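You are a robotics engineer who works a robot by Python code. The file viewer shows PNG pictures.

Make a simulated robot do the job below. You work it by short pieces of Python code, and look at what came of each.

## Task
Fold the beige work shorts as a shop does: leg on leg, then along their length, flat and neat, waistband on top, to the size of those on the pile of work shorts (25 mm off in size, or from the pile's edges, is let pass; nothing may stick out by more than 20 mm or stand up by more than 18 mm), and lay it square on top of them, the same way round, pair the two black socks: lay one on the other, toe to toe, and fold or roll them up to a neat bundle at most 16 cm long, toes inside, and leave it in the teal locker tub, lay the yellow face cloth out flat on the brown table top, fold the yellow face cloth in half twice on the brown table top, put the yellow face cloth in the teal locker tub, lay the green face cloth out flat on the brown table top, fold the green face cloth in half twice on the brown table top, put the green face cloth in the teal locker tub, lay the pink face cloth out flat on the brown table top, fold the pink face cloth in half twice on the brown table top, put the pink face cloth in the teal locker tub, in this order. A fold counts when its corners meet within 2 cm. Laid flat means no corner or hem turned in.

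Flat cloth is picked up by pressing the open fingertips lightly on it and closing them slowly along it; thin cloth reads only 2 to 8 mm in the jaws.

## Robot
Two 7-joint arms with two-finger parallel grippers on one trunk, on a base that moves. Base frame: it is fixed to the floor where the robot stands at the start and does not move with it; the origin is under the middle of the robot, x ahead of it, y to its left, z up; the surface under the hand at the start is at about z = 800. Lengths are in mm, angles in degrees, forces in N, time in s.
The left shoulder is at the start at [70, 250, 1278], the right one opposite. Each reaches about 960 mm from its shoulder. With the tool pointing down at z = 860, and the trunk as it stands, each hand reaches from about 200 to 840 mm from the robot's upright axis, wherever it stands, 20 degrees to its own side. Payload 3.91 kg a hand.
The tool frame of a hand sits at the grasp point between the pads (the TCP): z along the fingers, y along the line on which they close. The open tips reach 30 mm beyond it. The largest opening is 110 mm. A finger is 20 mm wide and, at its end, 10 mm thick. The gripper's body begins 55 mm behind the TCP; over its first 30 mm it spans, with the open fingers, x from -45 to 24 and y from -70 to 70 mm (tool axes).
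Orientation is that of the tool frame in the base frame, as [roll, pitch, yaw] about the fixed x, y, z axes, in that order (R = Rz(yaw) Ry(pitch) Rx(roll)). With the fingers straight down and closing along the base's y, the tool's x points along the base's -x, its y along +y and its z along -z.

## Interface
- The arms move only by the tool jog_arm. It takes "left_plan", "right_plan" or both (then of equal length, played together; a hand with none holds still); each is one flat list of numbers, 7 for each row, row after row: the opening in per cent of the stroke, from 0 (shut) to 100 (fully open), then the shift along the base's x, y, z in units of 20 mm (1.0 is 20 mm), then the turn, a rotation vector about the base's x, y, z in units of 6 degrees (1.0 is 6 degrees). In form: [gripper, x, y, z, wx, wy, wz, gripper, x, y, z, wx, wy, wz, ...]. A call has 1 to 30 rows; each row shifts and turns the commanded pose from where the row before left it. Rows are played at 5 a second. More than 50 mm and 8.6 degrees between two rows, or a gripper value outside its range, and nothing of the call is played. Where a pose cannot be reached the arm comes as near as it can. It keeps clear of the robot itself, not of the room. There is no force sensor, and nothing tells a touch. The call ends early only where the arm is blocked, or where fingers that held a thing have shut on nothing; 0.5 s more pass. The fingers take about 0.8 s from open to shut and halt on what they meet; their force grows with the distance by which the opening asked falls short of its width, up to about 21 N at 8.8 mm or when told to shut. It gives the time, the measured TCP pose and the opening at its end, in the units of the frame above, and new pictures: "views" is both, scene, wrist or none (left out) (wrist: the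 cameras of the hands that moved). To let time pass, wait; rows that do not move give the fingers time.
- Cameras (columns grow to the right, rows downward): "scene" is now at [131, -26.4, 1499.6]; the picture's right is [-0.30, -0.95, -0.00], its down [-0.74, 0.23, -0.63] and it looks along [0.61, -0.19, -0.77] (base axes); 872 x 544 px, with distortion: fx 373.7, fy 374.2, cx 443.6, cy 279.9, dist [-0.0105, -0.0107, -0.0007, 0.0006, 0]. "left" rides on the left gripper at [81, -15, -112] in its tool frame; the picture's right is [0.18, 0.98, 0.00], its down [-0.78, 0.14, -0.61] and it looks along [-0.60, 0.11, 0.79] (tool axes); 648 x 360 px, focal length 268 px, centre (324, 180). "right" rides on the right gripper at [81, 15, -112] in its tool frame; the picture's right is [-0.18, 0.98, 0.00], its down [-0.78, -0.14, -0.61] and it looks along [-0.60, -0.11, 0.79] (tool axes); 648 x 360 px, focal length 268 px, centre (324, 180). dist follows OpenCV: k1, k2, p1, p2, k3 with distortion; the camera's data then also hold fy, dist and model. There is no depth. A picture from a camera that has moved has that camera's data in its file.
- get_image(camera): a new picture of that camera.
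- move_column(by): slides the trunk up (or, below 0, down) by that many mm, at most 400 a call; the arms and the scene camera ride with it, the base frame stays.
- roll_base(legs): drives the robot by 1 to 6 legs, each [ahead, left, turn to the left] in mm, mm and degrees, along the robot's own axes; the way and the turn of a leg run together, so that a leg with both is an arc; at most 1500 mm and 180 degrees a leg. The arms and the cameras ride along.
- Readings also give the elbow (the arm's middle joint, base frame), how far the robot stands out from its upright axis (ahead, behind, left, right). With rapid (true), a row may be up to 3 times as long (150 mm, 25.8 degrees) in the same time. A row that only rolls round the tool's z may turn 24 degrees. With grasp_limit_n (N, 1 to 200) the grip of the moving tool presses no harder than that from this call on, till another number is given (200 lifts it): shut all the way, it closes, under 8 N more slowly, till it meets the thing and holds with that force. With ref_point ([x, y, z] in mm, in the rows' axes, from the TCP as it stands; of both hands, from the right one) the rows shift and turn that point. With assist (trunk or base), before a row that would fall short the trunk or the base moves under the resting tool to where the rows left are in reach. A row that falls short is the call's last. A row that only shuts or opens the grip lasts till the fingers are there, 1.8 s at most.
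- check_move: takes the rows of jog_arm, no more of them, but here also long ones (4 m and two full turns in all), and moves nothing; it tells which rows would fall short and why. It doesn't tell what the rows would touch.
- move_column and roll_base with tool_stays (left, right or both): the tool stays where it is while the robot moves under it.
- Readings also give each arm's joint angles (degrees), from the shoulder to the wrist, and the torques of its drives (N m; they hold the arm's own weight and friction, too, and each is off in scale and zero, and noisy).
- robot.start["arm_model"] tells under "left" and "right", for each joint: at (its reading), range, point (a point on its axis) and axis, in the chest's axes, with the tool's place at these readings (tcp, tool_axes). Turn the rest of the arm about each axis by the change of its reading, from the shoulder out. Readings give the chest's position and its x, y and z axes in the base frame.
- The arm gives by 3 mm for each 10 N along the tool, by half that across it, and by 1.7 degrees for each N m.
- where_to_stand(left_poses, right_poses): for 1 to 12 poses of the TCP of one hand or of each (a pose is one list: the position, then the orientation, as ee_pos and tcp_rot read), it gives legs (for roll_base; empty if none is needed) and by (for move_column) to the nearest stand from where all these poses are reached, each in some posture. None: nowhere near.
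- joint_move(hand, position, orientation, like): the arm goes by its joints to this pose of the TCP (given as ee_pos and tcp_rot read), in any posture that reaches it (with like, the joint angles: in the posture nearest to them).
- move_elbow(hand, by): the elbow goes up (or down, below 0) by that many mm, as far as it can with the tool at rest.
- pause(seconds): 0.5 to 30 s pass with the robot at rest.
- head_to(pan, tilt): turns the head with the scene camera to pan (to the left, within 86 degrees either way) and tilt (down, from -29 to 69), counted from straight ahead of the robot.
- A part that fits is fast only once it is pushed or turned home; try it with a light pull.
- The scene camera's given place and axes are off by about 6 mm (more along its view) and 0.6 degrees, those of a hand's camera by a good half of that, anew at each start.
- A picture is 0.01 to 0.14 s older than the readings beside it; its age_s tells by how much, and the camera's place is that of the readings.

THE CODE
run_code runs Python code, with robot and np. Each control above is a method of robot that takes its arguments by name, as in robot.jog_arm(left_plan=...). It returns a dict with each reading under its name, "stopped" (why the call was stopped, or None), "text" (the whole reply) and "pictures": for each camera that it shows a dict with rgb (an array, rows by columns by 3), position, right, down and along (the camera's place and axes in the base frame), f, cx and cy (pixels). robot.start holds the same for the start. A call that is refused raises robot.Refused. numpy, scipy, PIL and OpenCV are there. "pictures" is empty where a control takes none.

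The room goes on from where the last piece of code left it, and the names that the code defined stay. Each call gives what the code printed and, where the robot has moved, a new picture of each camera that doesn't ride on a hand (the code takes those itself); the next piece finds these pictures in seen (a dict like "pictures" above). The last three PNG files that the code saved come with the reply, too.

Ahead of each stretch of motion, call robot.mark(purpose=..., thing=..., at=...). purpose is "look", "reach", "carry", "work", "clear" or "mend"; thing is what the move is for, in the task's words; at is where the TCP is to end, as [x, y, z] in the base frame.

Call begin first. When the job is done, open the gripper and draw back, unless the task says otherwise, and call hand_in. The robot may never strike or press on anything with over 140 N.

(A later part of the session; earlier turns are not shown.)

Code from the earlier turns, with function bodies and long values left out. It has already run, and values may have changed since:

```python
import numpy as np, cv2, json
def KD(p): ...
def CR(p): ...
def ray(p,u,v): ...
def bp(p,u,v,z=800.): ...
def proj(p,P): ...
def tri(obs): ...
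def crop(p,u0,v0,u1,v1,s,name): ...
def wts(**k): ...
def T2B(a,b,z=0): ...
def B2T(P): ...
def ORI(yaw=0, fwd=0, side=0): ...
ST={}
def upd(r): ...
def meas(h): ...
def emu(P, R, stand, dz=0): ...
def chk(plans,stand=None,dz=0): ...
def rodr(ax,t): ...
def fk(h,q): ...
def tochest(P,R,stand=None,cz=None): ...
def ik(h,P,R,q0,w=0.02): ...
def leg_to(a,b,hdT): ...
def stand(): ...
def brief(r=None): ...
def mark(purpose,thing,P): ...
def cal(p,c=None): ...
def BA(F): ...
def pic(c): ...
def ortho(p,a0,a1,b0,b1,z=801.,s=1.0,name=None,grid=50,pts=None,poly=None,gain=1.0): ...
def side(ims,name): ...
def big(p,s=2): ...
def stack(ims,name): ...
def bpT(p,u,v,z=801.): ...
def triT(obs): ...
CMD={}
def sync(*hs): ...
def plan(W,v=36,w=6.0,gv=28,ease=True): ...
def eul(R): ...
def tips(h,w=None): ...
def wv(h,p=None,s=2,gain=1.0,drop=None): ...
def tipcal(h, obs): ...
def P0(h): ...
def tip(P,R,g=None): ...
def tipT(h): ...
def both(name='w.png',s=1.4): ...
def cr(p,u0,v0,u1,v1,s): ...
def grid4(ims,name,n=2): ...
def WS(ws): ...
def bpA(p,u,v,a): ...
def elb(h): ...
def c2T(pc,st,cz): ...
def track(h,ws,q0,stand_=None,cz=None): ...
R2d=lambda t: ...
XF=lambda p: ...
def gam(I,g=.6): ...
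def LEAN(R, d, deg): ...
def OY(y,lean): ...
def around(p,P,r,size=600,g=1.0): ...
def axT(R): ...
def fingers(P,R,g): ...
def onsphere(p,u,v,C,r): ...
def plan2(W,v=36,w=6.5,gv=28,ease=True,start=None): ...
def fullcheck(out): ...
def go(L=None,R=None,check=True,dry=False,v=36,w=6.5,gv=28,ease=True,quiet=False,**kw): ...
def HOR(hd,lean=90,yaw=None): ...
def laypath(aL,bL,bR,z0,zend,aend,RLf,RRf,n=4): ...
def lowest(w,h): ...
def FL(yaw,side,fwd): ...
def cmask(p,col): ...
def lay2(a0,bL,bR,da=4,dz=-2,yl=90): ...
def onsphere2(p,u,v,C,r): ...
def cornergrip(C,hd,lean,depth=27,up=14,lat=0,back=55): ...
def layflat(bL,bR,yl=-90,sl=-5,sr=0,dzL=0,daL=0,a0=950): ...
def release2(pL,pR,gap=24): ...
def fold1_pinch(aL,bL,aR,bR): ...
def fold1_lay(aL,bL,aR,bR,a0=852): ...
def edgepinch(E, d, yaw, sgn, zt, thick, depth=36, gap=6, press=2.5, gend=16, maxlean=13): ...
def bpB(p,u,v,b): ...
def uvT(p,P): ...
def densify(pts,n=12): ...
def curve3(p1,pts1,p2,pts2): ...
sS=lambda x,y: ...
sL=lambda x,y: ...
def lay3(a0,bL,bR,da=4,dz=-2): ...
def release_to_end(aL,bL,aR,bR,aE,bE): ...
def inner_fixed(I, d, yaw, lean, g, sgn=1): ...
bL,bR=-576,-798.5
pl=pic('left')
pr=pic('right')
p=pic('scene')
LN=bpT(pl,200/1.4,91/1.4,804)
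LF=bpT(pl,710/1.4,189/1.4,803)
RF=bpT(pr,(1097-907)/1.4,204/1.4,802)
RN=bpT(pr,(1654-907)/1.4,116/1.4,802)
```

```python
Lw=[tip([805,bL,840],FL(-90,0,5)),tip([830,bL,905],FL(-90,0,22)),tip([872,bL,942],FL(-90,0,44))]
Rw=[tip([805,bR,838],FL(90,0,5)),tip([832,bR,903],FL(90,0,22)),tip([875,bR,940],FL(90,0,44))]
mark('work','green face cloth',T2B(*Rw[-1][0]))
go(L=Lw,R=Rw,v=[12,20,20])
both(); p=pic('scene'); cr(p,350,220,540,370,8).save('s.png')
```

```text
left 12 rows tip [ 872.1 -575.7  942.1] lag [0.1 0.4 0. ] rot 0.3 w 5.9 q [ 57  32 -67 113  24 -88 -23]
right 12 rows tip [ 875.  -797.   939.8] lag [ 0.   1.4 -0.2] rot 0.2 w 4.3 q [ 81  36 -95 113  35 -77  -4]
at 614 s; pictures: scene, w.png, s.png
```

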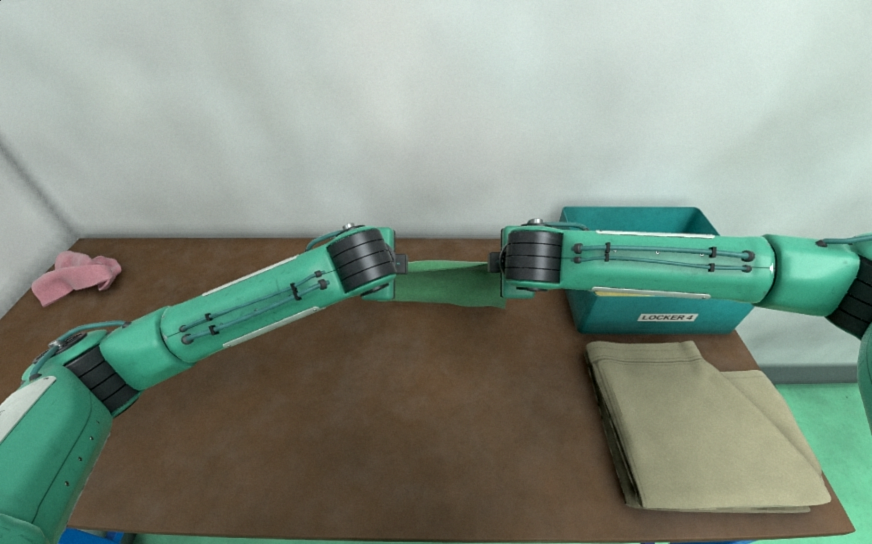

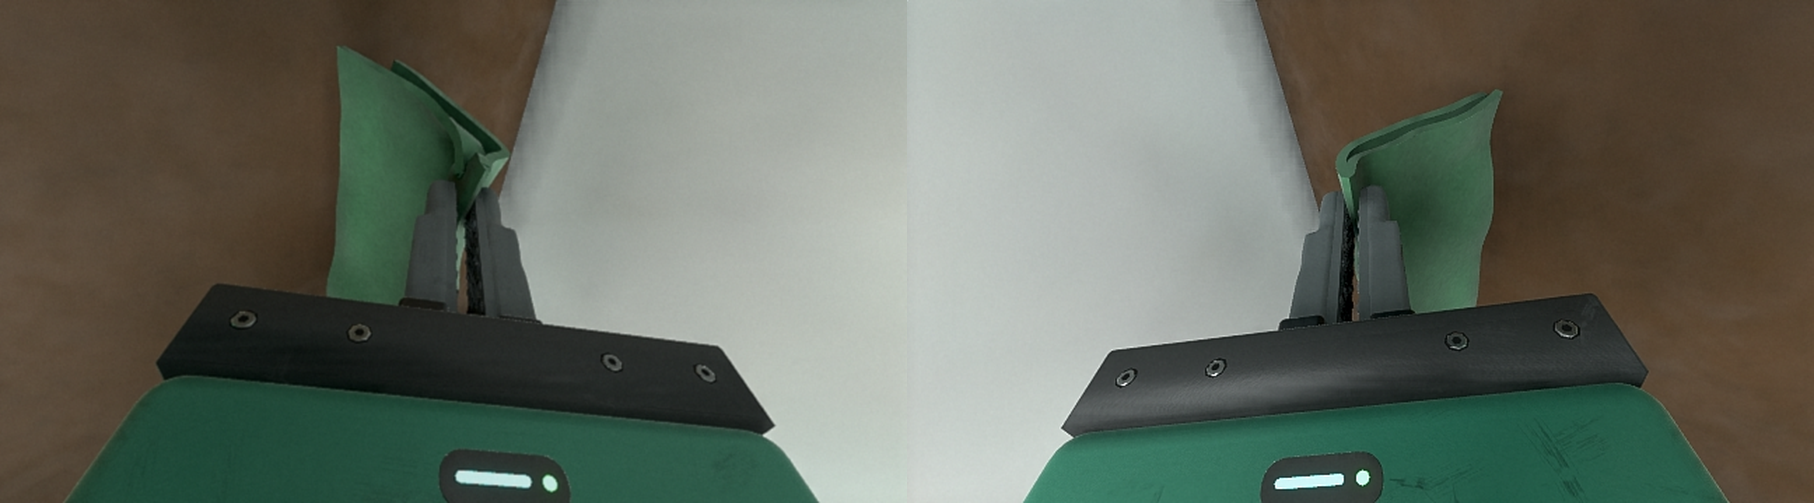

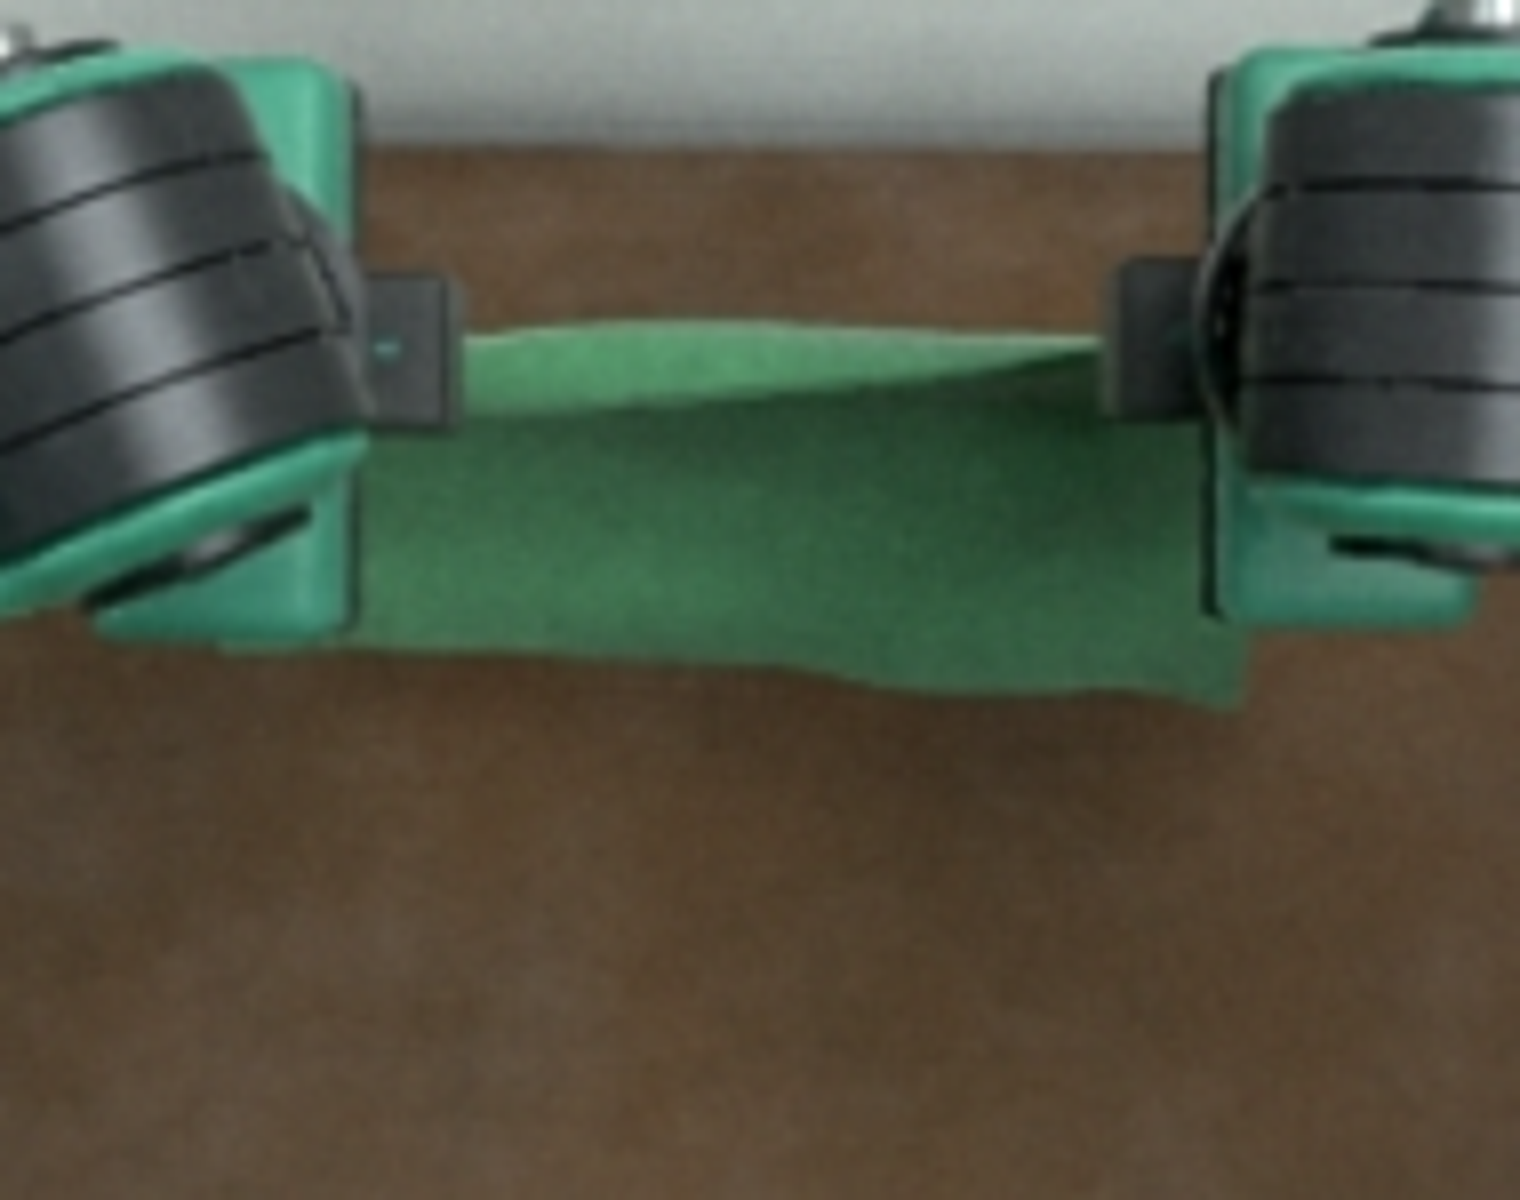

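```python
pl=pic('left');pr=pic('right')
side([cr(pl,225,20,385,180,6),cr(pr,290,40,450,200,6)],'c.png')
for b in (-548,-554): print('L',bpB(pl,337/1.4,46/1.4,b),bpB(pl,394/1.4,61/1.4,b))
for b in (-816,-821): print('R',bpB(pr,(1502-907)/1.4,91/1.4,b),bpB(pr,(1484-907)/1.4,94/1.4,b))
```

```text
L [ 893.2 -548.   810. ] [ 911.  -548.   841.4]
L [ 908.3 -554.   784.5] [ 928.2 -554.   819.5]
R [ 860.  -816.   844.6] [ 866.7 -816.   850.3]
R [ 852.7 -821.   859.1] [ 858.9 -821.   864.3]
at 614 s; pictures: c.png
```

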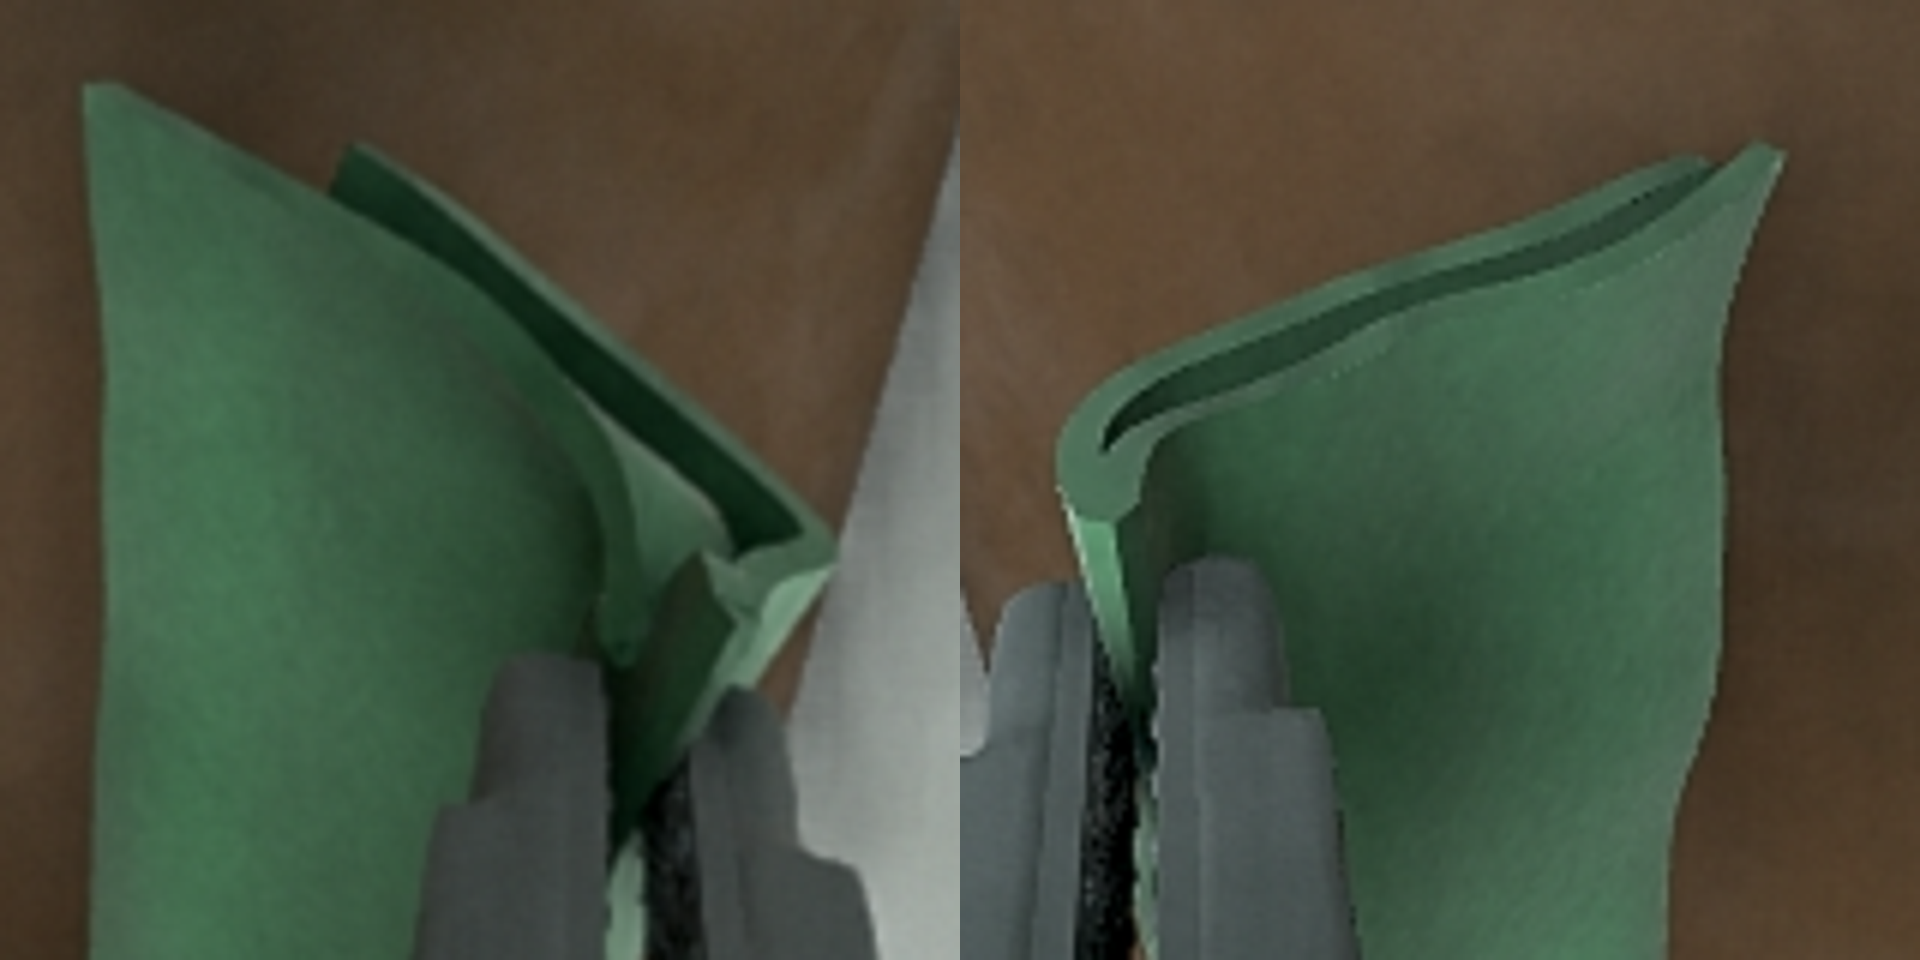

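```python
A=triT([(p,350+220/8,220+648/8),(pl,225+85/6,20+85/6)]);B=triT([(p,350+1238/8,220+709/8),(pr,290+(1785-960)/6,40+152/6)])
print(A,B)
for b in (-540,-544,-548,-552,-556): print('upper L',bpB(pl,225+352/6,20+145/6,b))
for b in (-808,-812,-816): print('upper R',bpB(pr,290+(1700-960)/6,40+158/6,b))
```

```text
(array([ 874.9, -541.9,  837.4]), array([0.3, 0.3])) (array([ 869.6, -808.4,  820.3]), array([1., 1.]))
upper L [ 888.8 -540.   871.9]
upper L [ 900.4 -544.   857.5]
upper L [ 911.9 -548.   843.1]
upper L [ 923.5 -552.   828.6]
upper L [ 935.  -556.   814.2]
upper R [ 879.2 -808.   825.9]
upper R [ 873.  -812.   837.2]
upper R [ 866.7 -816.   848.6]
at 614 s; pictures: none, as the robot has not moved
```

```python
Lw,Rw=lay3(872,bL,bR)
Lw=[tip([a,bL+1,z],FL(-90,0,f)) for a,z,f in [(855,914,44),(823,904,44),(791,887,45),(762,860,45),(740,831,45),(729,814,45)]]
mark('work','green face cloth',T2B(*Rw[-1][0]))
go(L=Lw,R=Rw,v=20)
both(); p=pic('scene'); ortho(p,640,900,-860,-500,z=808,s=4,name='o.png')
```

```text
left 14 rows tip [ 729.2 -575.1  814.5] lag [ 0.2 -0.   0.6] rot 0.2 w 5.9 q [ 40  37 -78 126   2 -88  -9]
right 14 rows tip [ 717.7 -796.8  811.8] lag [-0.3  1.6 -0.2] rot 0.4 w 4.7 q [  65   36 -108  127    9  -87   13]
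at 617 s; pictures: scene, w.png, o.png
```

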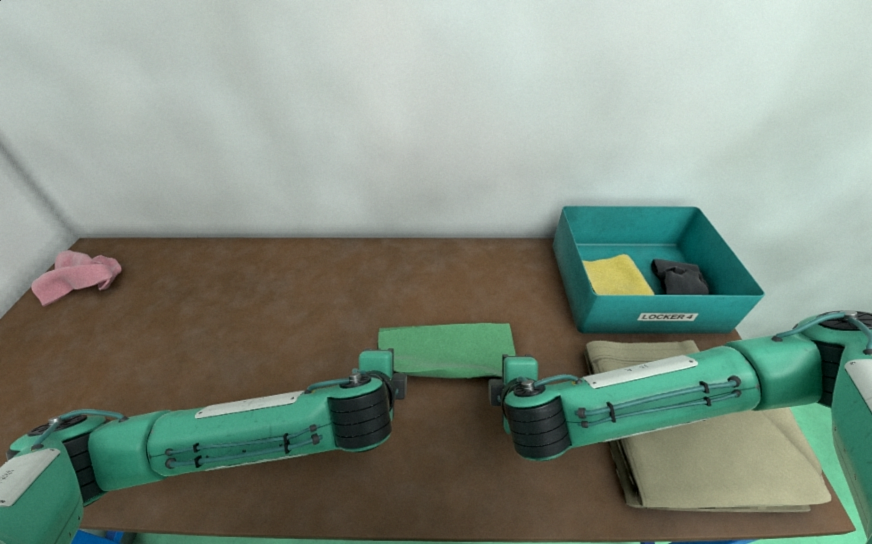

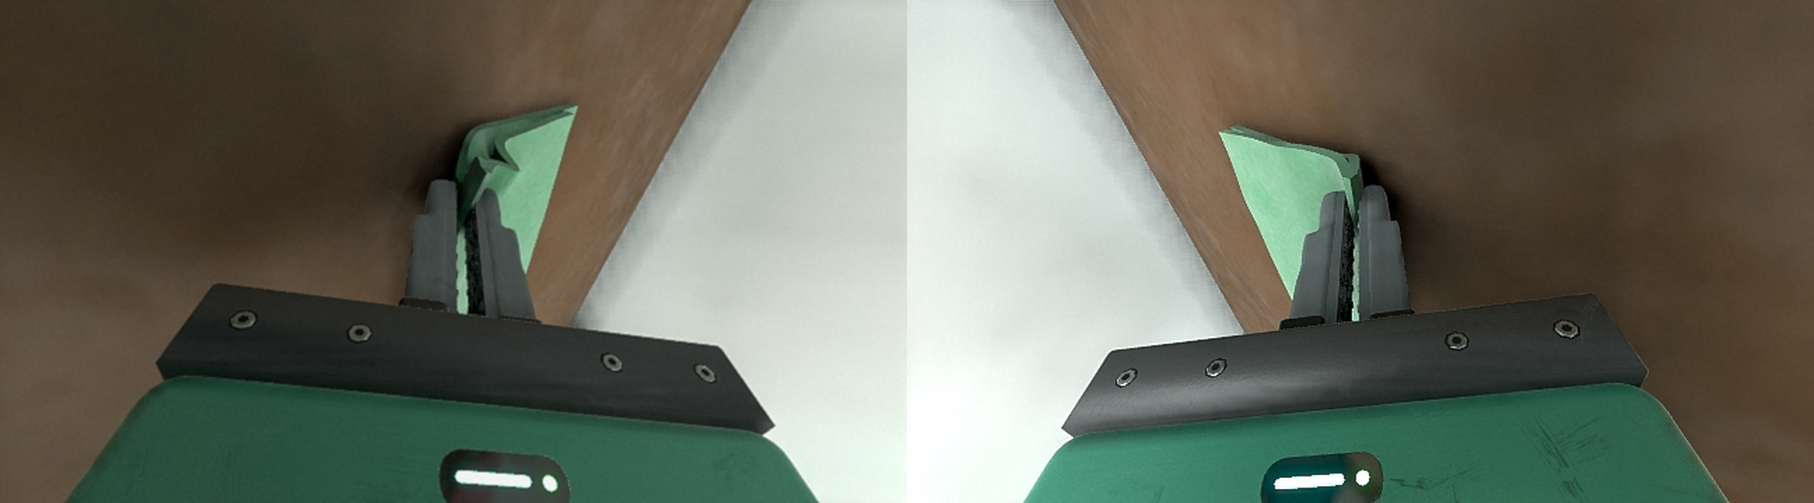

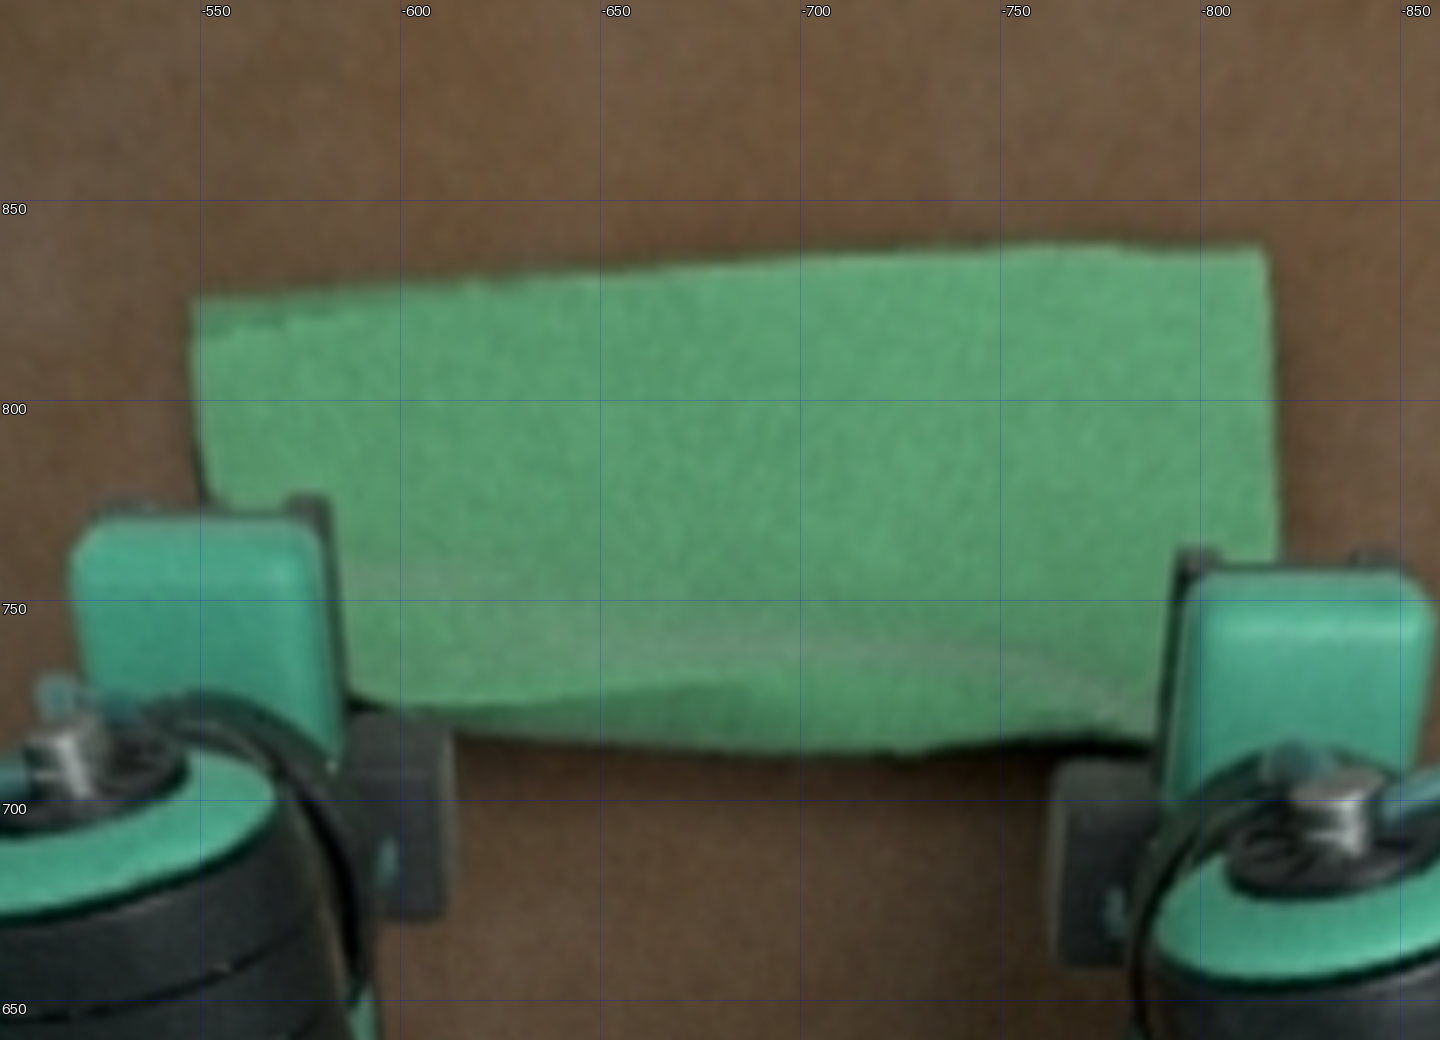

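```python
RL=CMD['left'][1];RR=CMD['right'][1]
Lw=[tip([729+6,bL+1,821],RL,24),tip([729-36,bL+3,826],RL,28),tip([700,bL-4,862],FL(-84,0,38),36)]
Rw=[tip([718+6,bR,819],RR,24),tip([718-28,bR-4,823],RR,26),tip([700,bR-22,866],FL(82,2,38),36)]
mark('clear','green face cloth',T2B(*Lw[-1][0]))
go(L=Lw,R=Rw,v=[8,16,26],w=7,gv=12)
pl=pic('left');pr=pic('right'); side([cr(pl,280,20,500,200,4.4),cr(pr,150,20,370,200,4.4)],'w.png'); p=pic('scene'); ortho(p,640,900,-860,-500,z=808,s=4,name='o.png')
```

```text
left 9 rows tip [ 699.3 -580.1  863. ] lag [-0.7 -0.   1.1] rot 0.1 w 37.1 q [  40   34  -71  132   13 -100   -8]
right 9 rows tip [ 699.7 -819.7  865.8] lag [-0.3  0.9 -0.2] rot 0.2 w 35.9 q [  68   44 -100  135   23  -86   15]
at 620 s; pictures: scene, w.png, o.png
```

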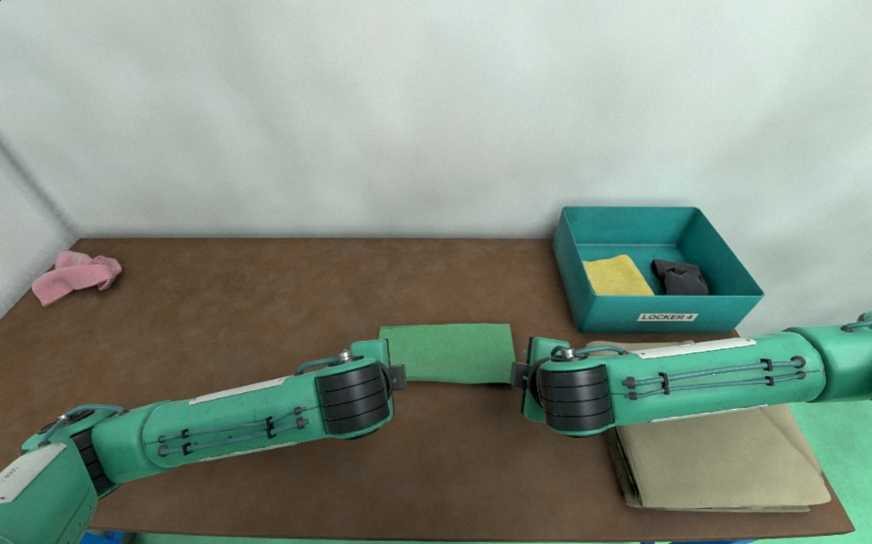

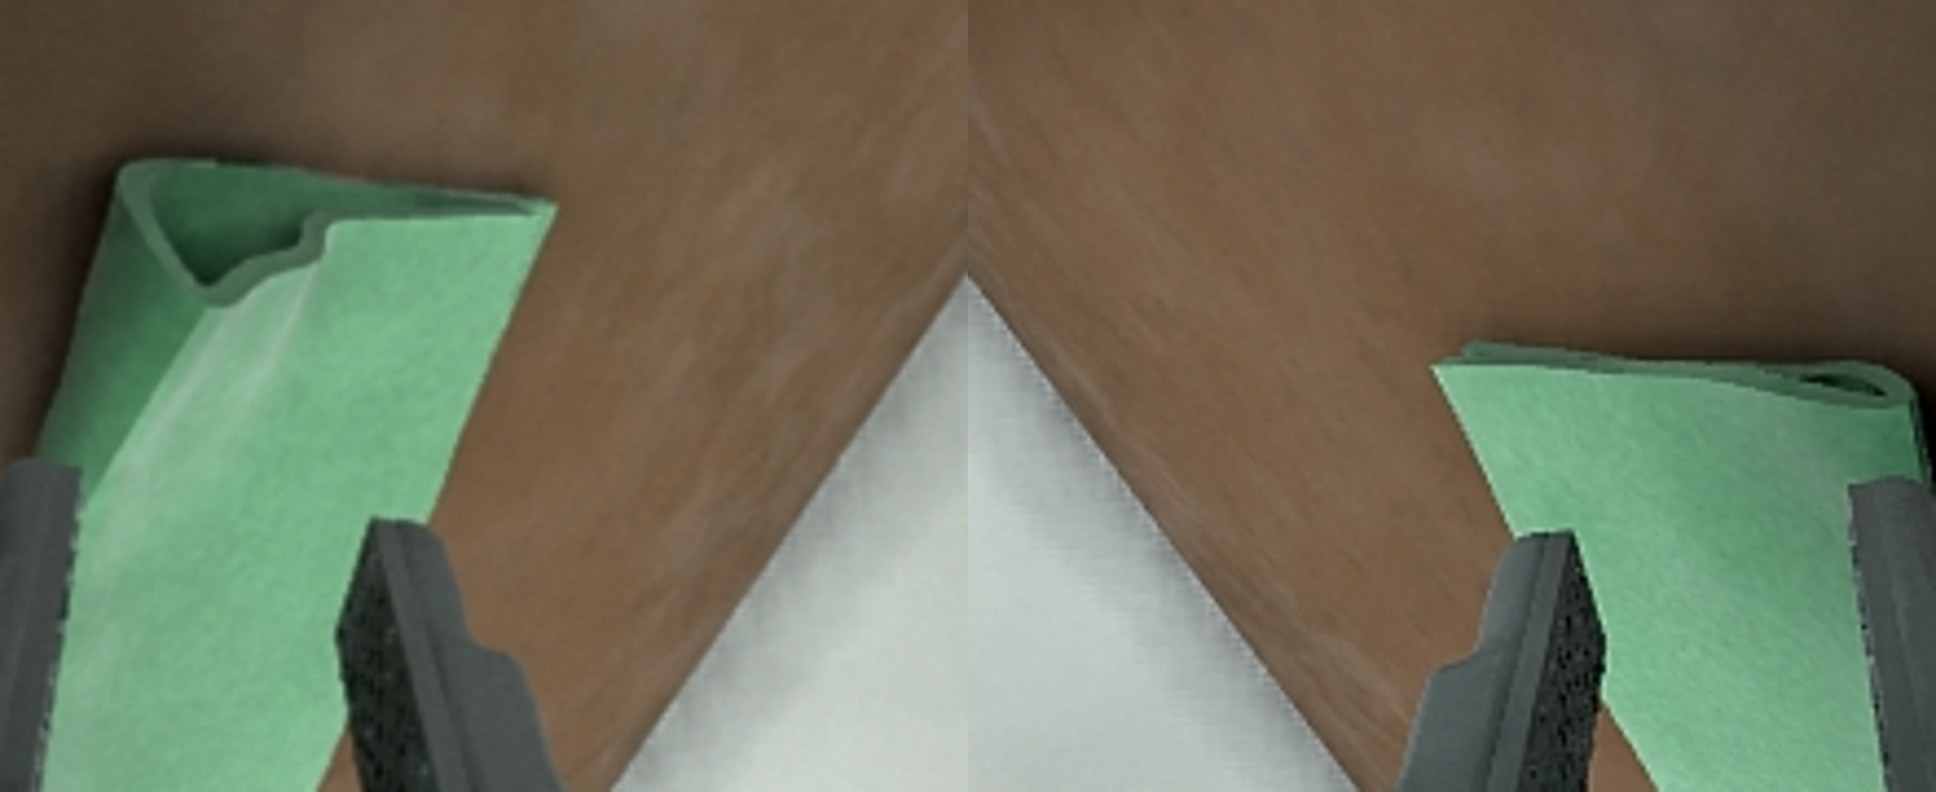

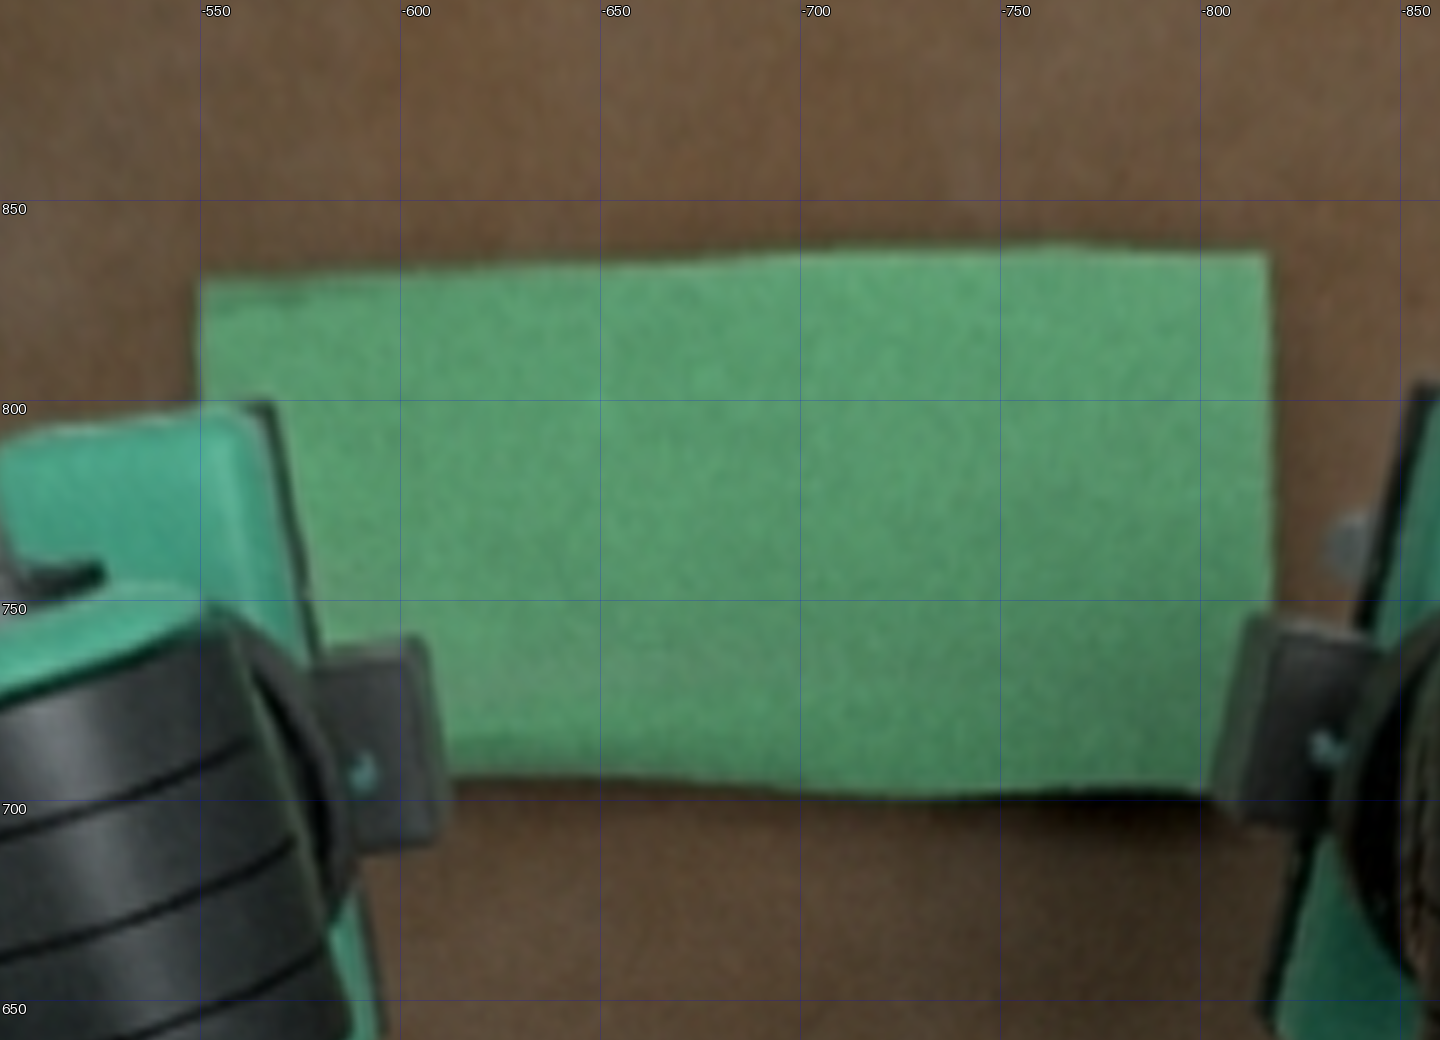

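```python
for nm,(u,v) in dict(low=(120,178),top=(215,303),k1=(315,252),k2=(332,225),upC=(540,213),loC=(558,206),flat=(300,168)).items(): print(nm,bpB(pl,280+u/4.4,20+v/4.4,-550))
for nm,(u,v) in dict(upC=(1432,367),loC=(1465,350),sp=(1915,395)).items(): print(nm,bpB(pr,150+(u-968)/4.4,20+v/4.4,-817),bpT(pr,150+(u-968)/4.4,20+v/4.4,808 if nm=='upC' else 804))
side([cr(pl,375,50,415,85,14),cr(pr,245,85,285,120,14)],'c.png')
```

```text
low [ 711.3 -550.   810.1]
top [ 696.1 -550.   852.4]
k1 [ 730.3 -550.   835. ]
k2 [ 745.  -550.   823.5]
upC [ 823.2 -550.   808.7]
loC [ 837.4 -550.   803.1]
flat [ 762.8 -550.   796.1]
upC [ 831.5 -817.   813.3] [ 840.7 -814.4  808. ]
loC [ 827.8 -817.   805.5] [ 830.6 -816.7  804. ]
sp [ 698.4 -817.   816.9] [ 708.4 -809.4  804. ]
at 620 s; pictures: c.png
```

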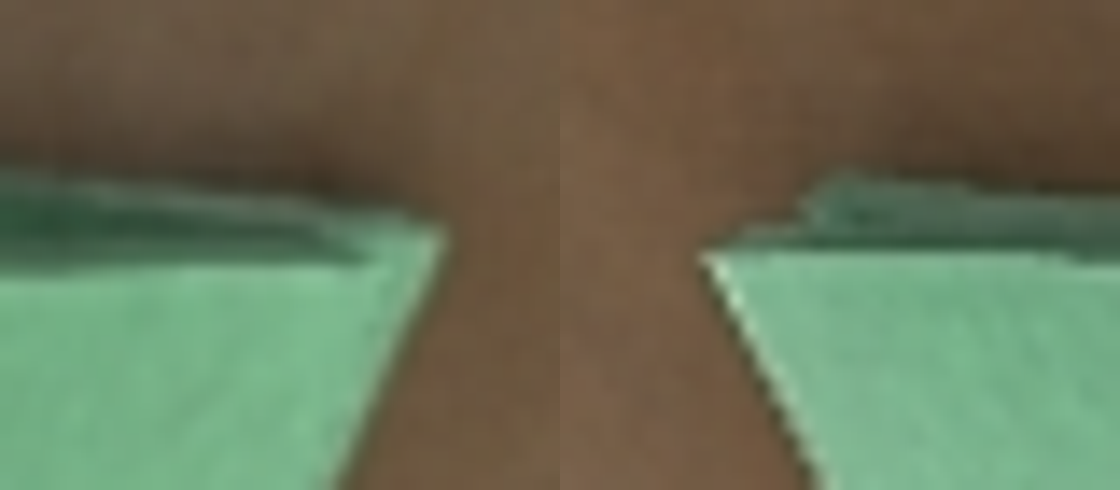

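```python
Lw=[tip([716,-584,884],ORI(-42,20),42),tip([728,-588,858],ORI(0,2),44),tip([722,-588,828],ORI(0,0),44),tip([718,-588,808.5],ORI(0,0),44)]
Rw=[tip([725,-880,930],FL(86,6,20),42),tip([755,-955,975],ORI(88,4,12),44),tip([763,-972,984],ORI(88,0,12),44),tip([765,-975,985],ORI(88,0,12),44)]
track('left',WS(Lw),np.array(ST['left_joint angles'])); track('right',WS(Rw),np.array(ST['right_joint angles']))
mark('mend','green face cloth',T2B(*Lw[-1][0]))
go(L=Lw,R=Rw,v=[30,26,14,8],w=7.5)
both(); p=pic('scene'); ortho(p,640,900,-860,-500,z=808,s=4,name='o.png')
```

```text
left [ 706. -584.  912.] q [  37.   25.  -52.  124.   32. -112.   21.] err 0.0 elbowT [ 525. -277.  918.]
left [ 727. -588.  888.] q [  44.   25.  -54.  111.   51. -112.   64.] err 0.0 elbowT [ 558. -283.  945.]
left [ 722. -588.  858.] q [  42.   25.  -55.  109.   51. -110.   63.] err 0.0 elbowT [ 547. -281.  935.]
left [ 718. -588.  838.] q [  40.   25.  -56.  108.   49. -108.   62.] err 0.0 elbowT [ 539. -279.  929.]
right [ 715. -883.  958.] q [ 78.  55. -88. 129.  62. -77. -11.] err 0.0 elbowT [  529. -1253.  1153.]
right [ 753. -961. 1004.] q [ 80.  62. -80. 114.  91. -81. -36.] err 0.0 elbowT [  495. -1278.  1172.]
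right [ 763. -978. 1013.] q [ 81.  61. -80. 109.  95. -85. -41.] err 0.0 elbowT [  499. -1276.  1176.]
right [ 765. -981. 1014.] q [ 81.  61. -80. 109.  95. -85. -41.] err 0.0 elbowT [  498. -1277.  1176.]
left 21 rows tip [ 718.4 -587.6  808.8] lag [0.5 0.3 0.3] rot 0.3 w 42.9 q [ 53  31 -72 108  59 -98  71]
right 21 rows tip [ 765.3 -973.8  984.9] lag [ 0.3  1.3 -0. ] rot 0.1 w 44.9 q [ 87  62 -86 110  97 -83 -41]
at 625 s; pictures: scene, w.png, o.png
```

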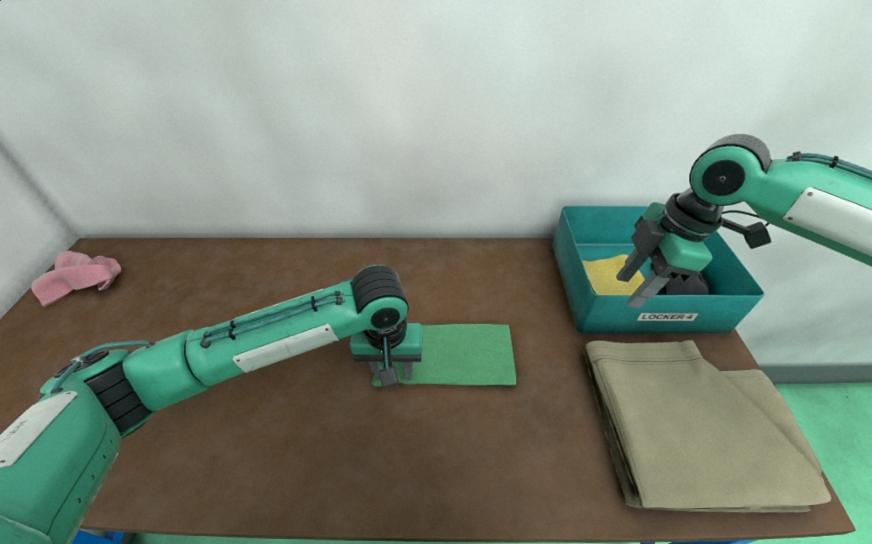

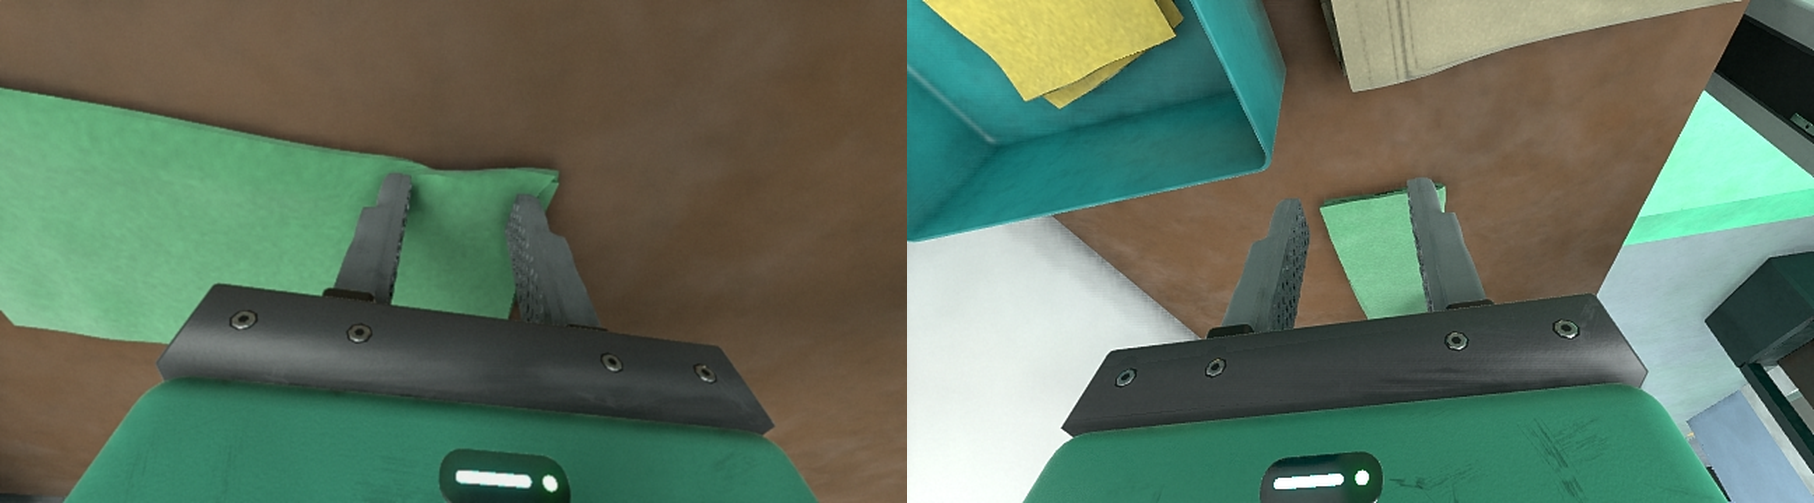

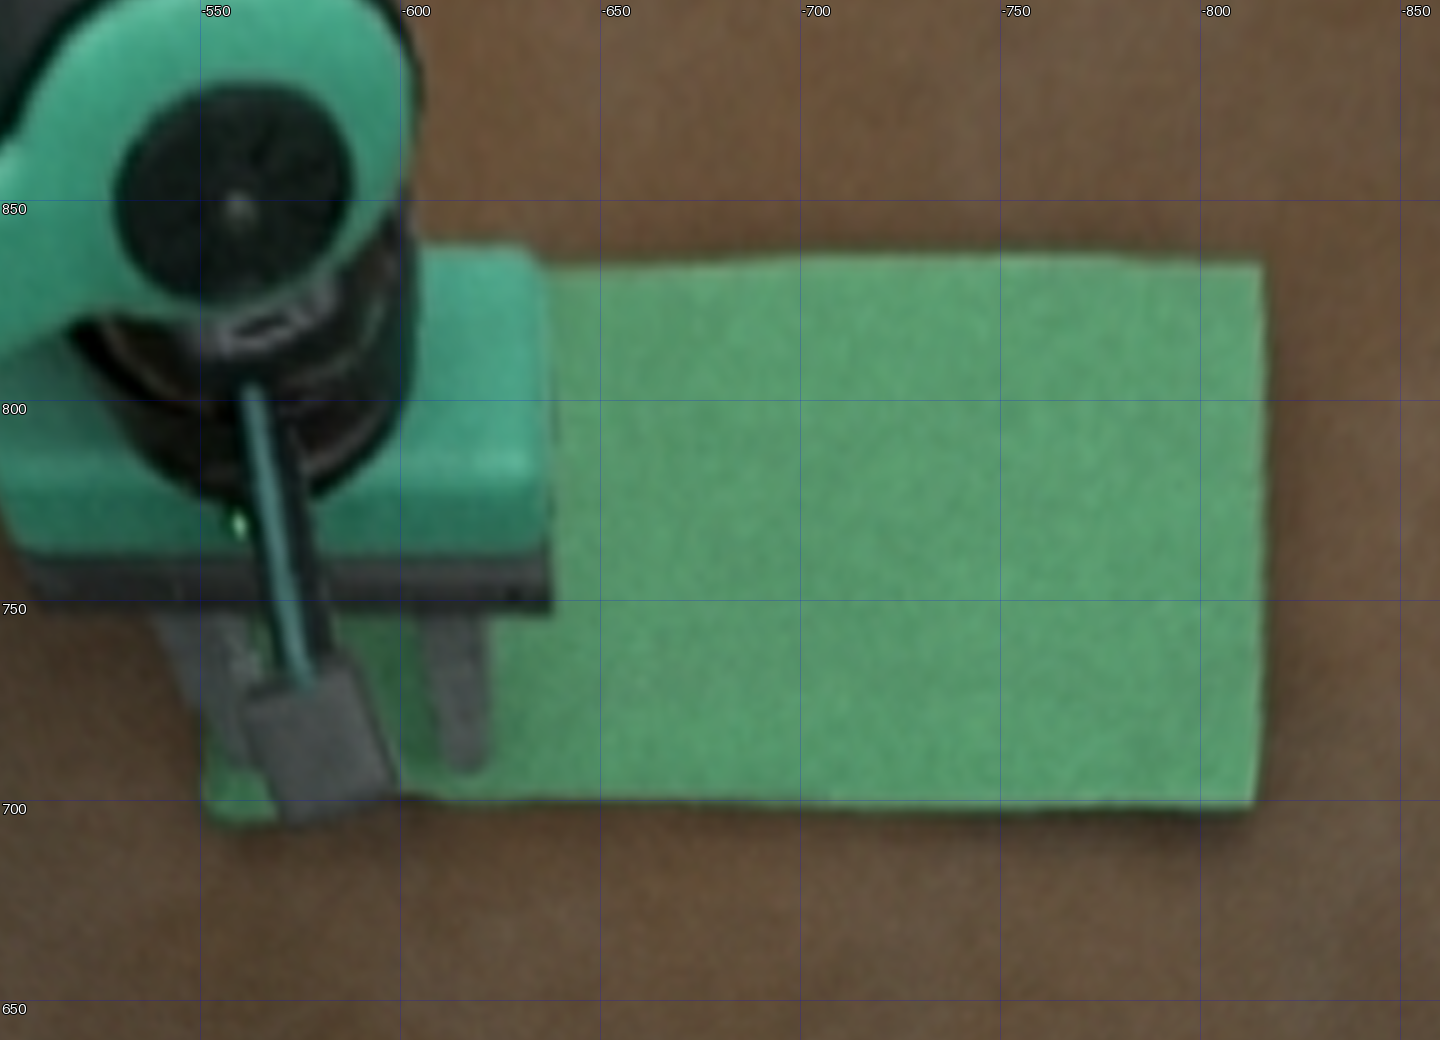

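```python
Lw=[tip([719,-590,835],ORI(0,0),44),tip([752,-650,880],ORI(0,0),46)]
mark('reach','green face cloth',T2B(768,-800,888))
go(L=Lw,v=[16,30])
pl=pic('left'); pr=pic('right'); p=pic('scene'); big(pl,3).save('w.png'); ortho(pl,660,880,-850,-520,z=808,s=5,name='o.png',grid=20)
```

```text
left 7 rows tip [ 752.1 -649.8  879.8] lag [ 0.2  0.1 -0.2] rot 0.3 w 46.0 q [  63   22  -72  102   67 -102   74]
at 627 s; pictures: scene, w.png, o.png
```

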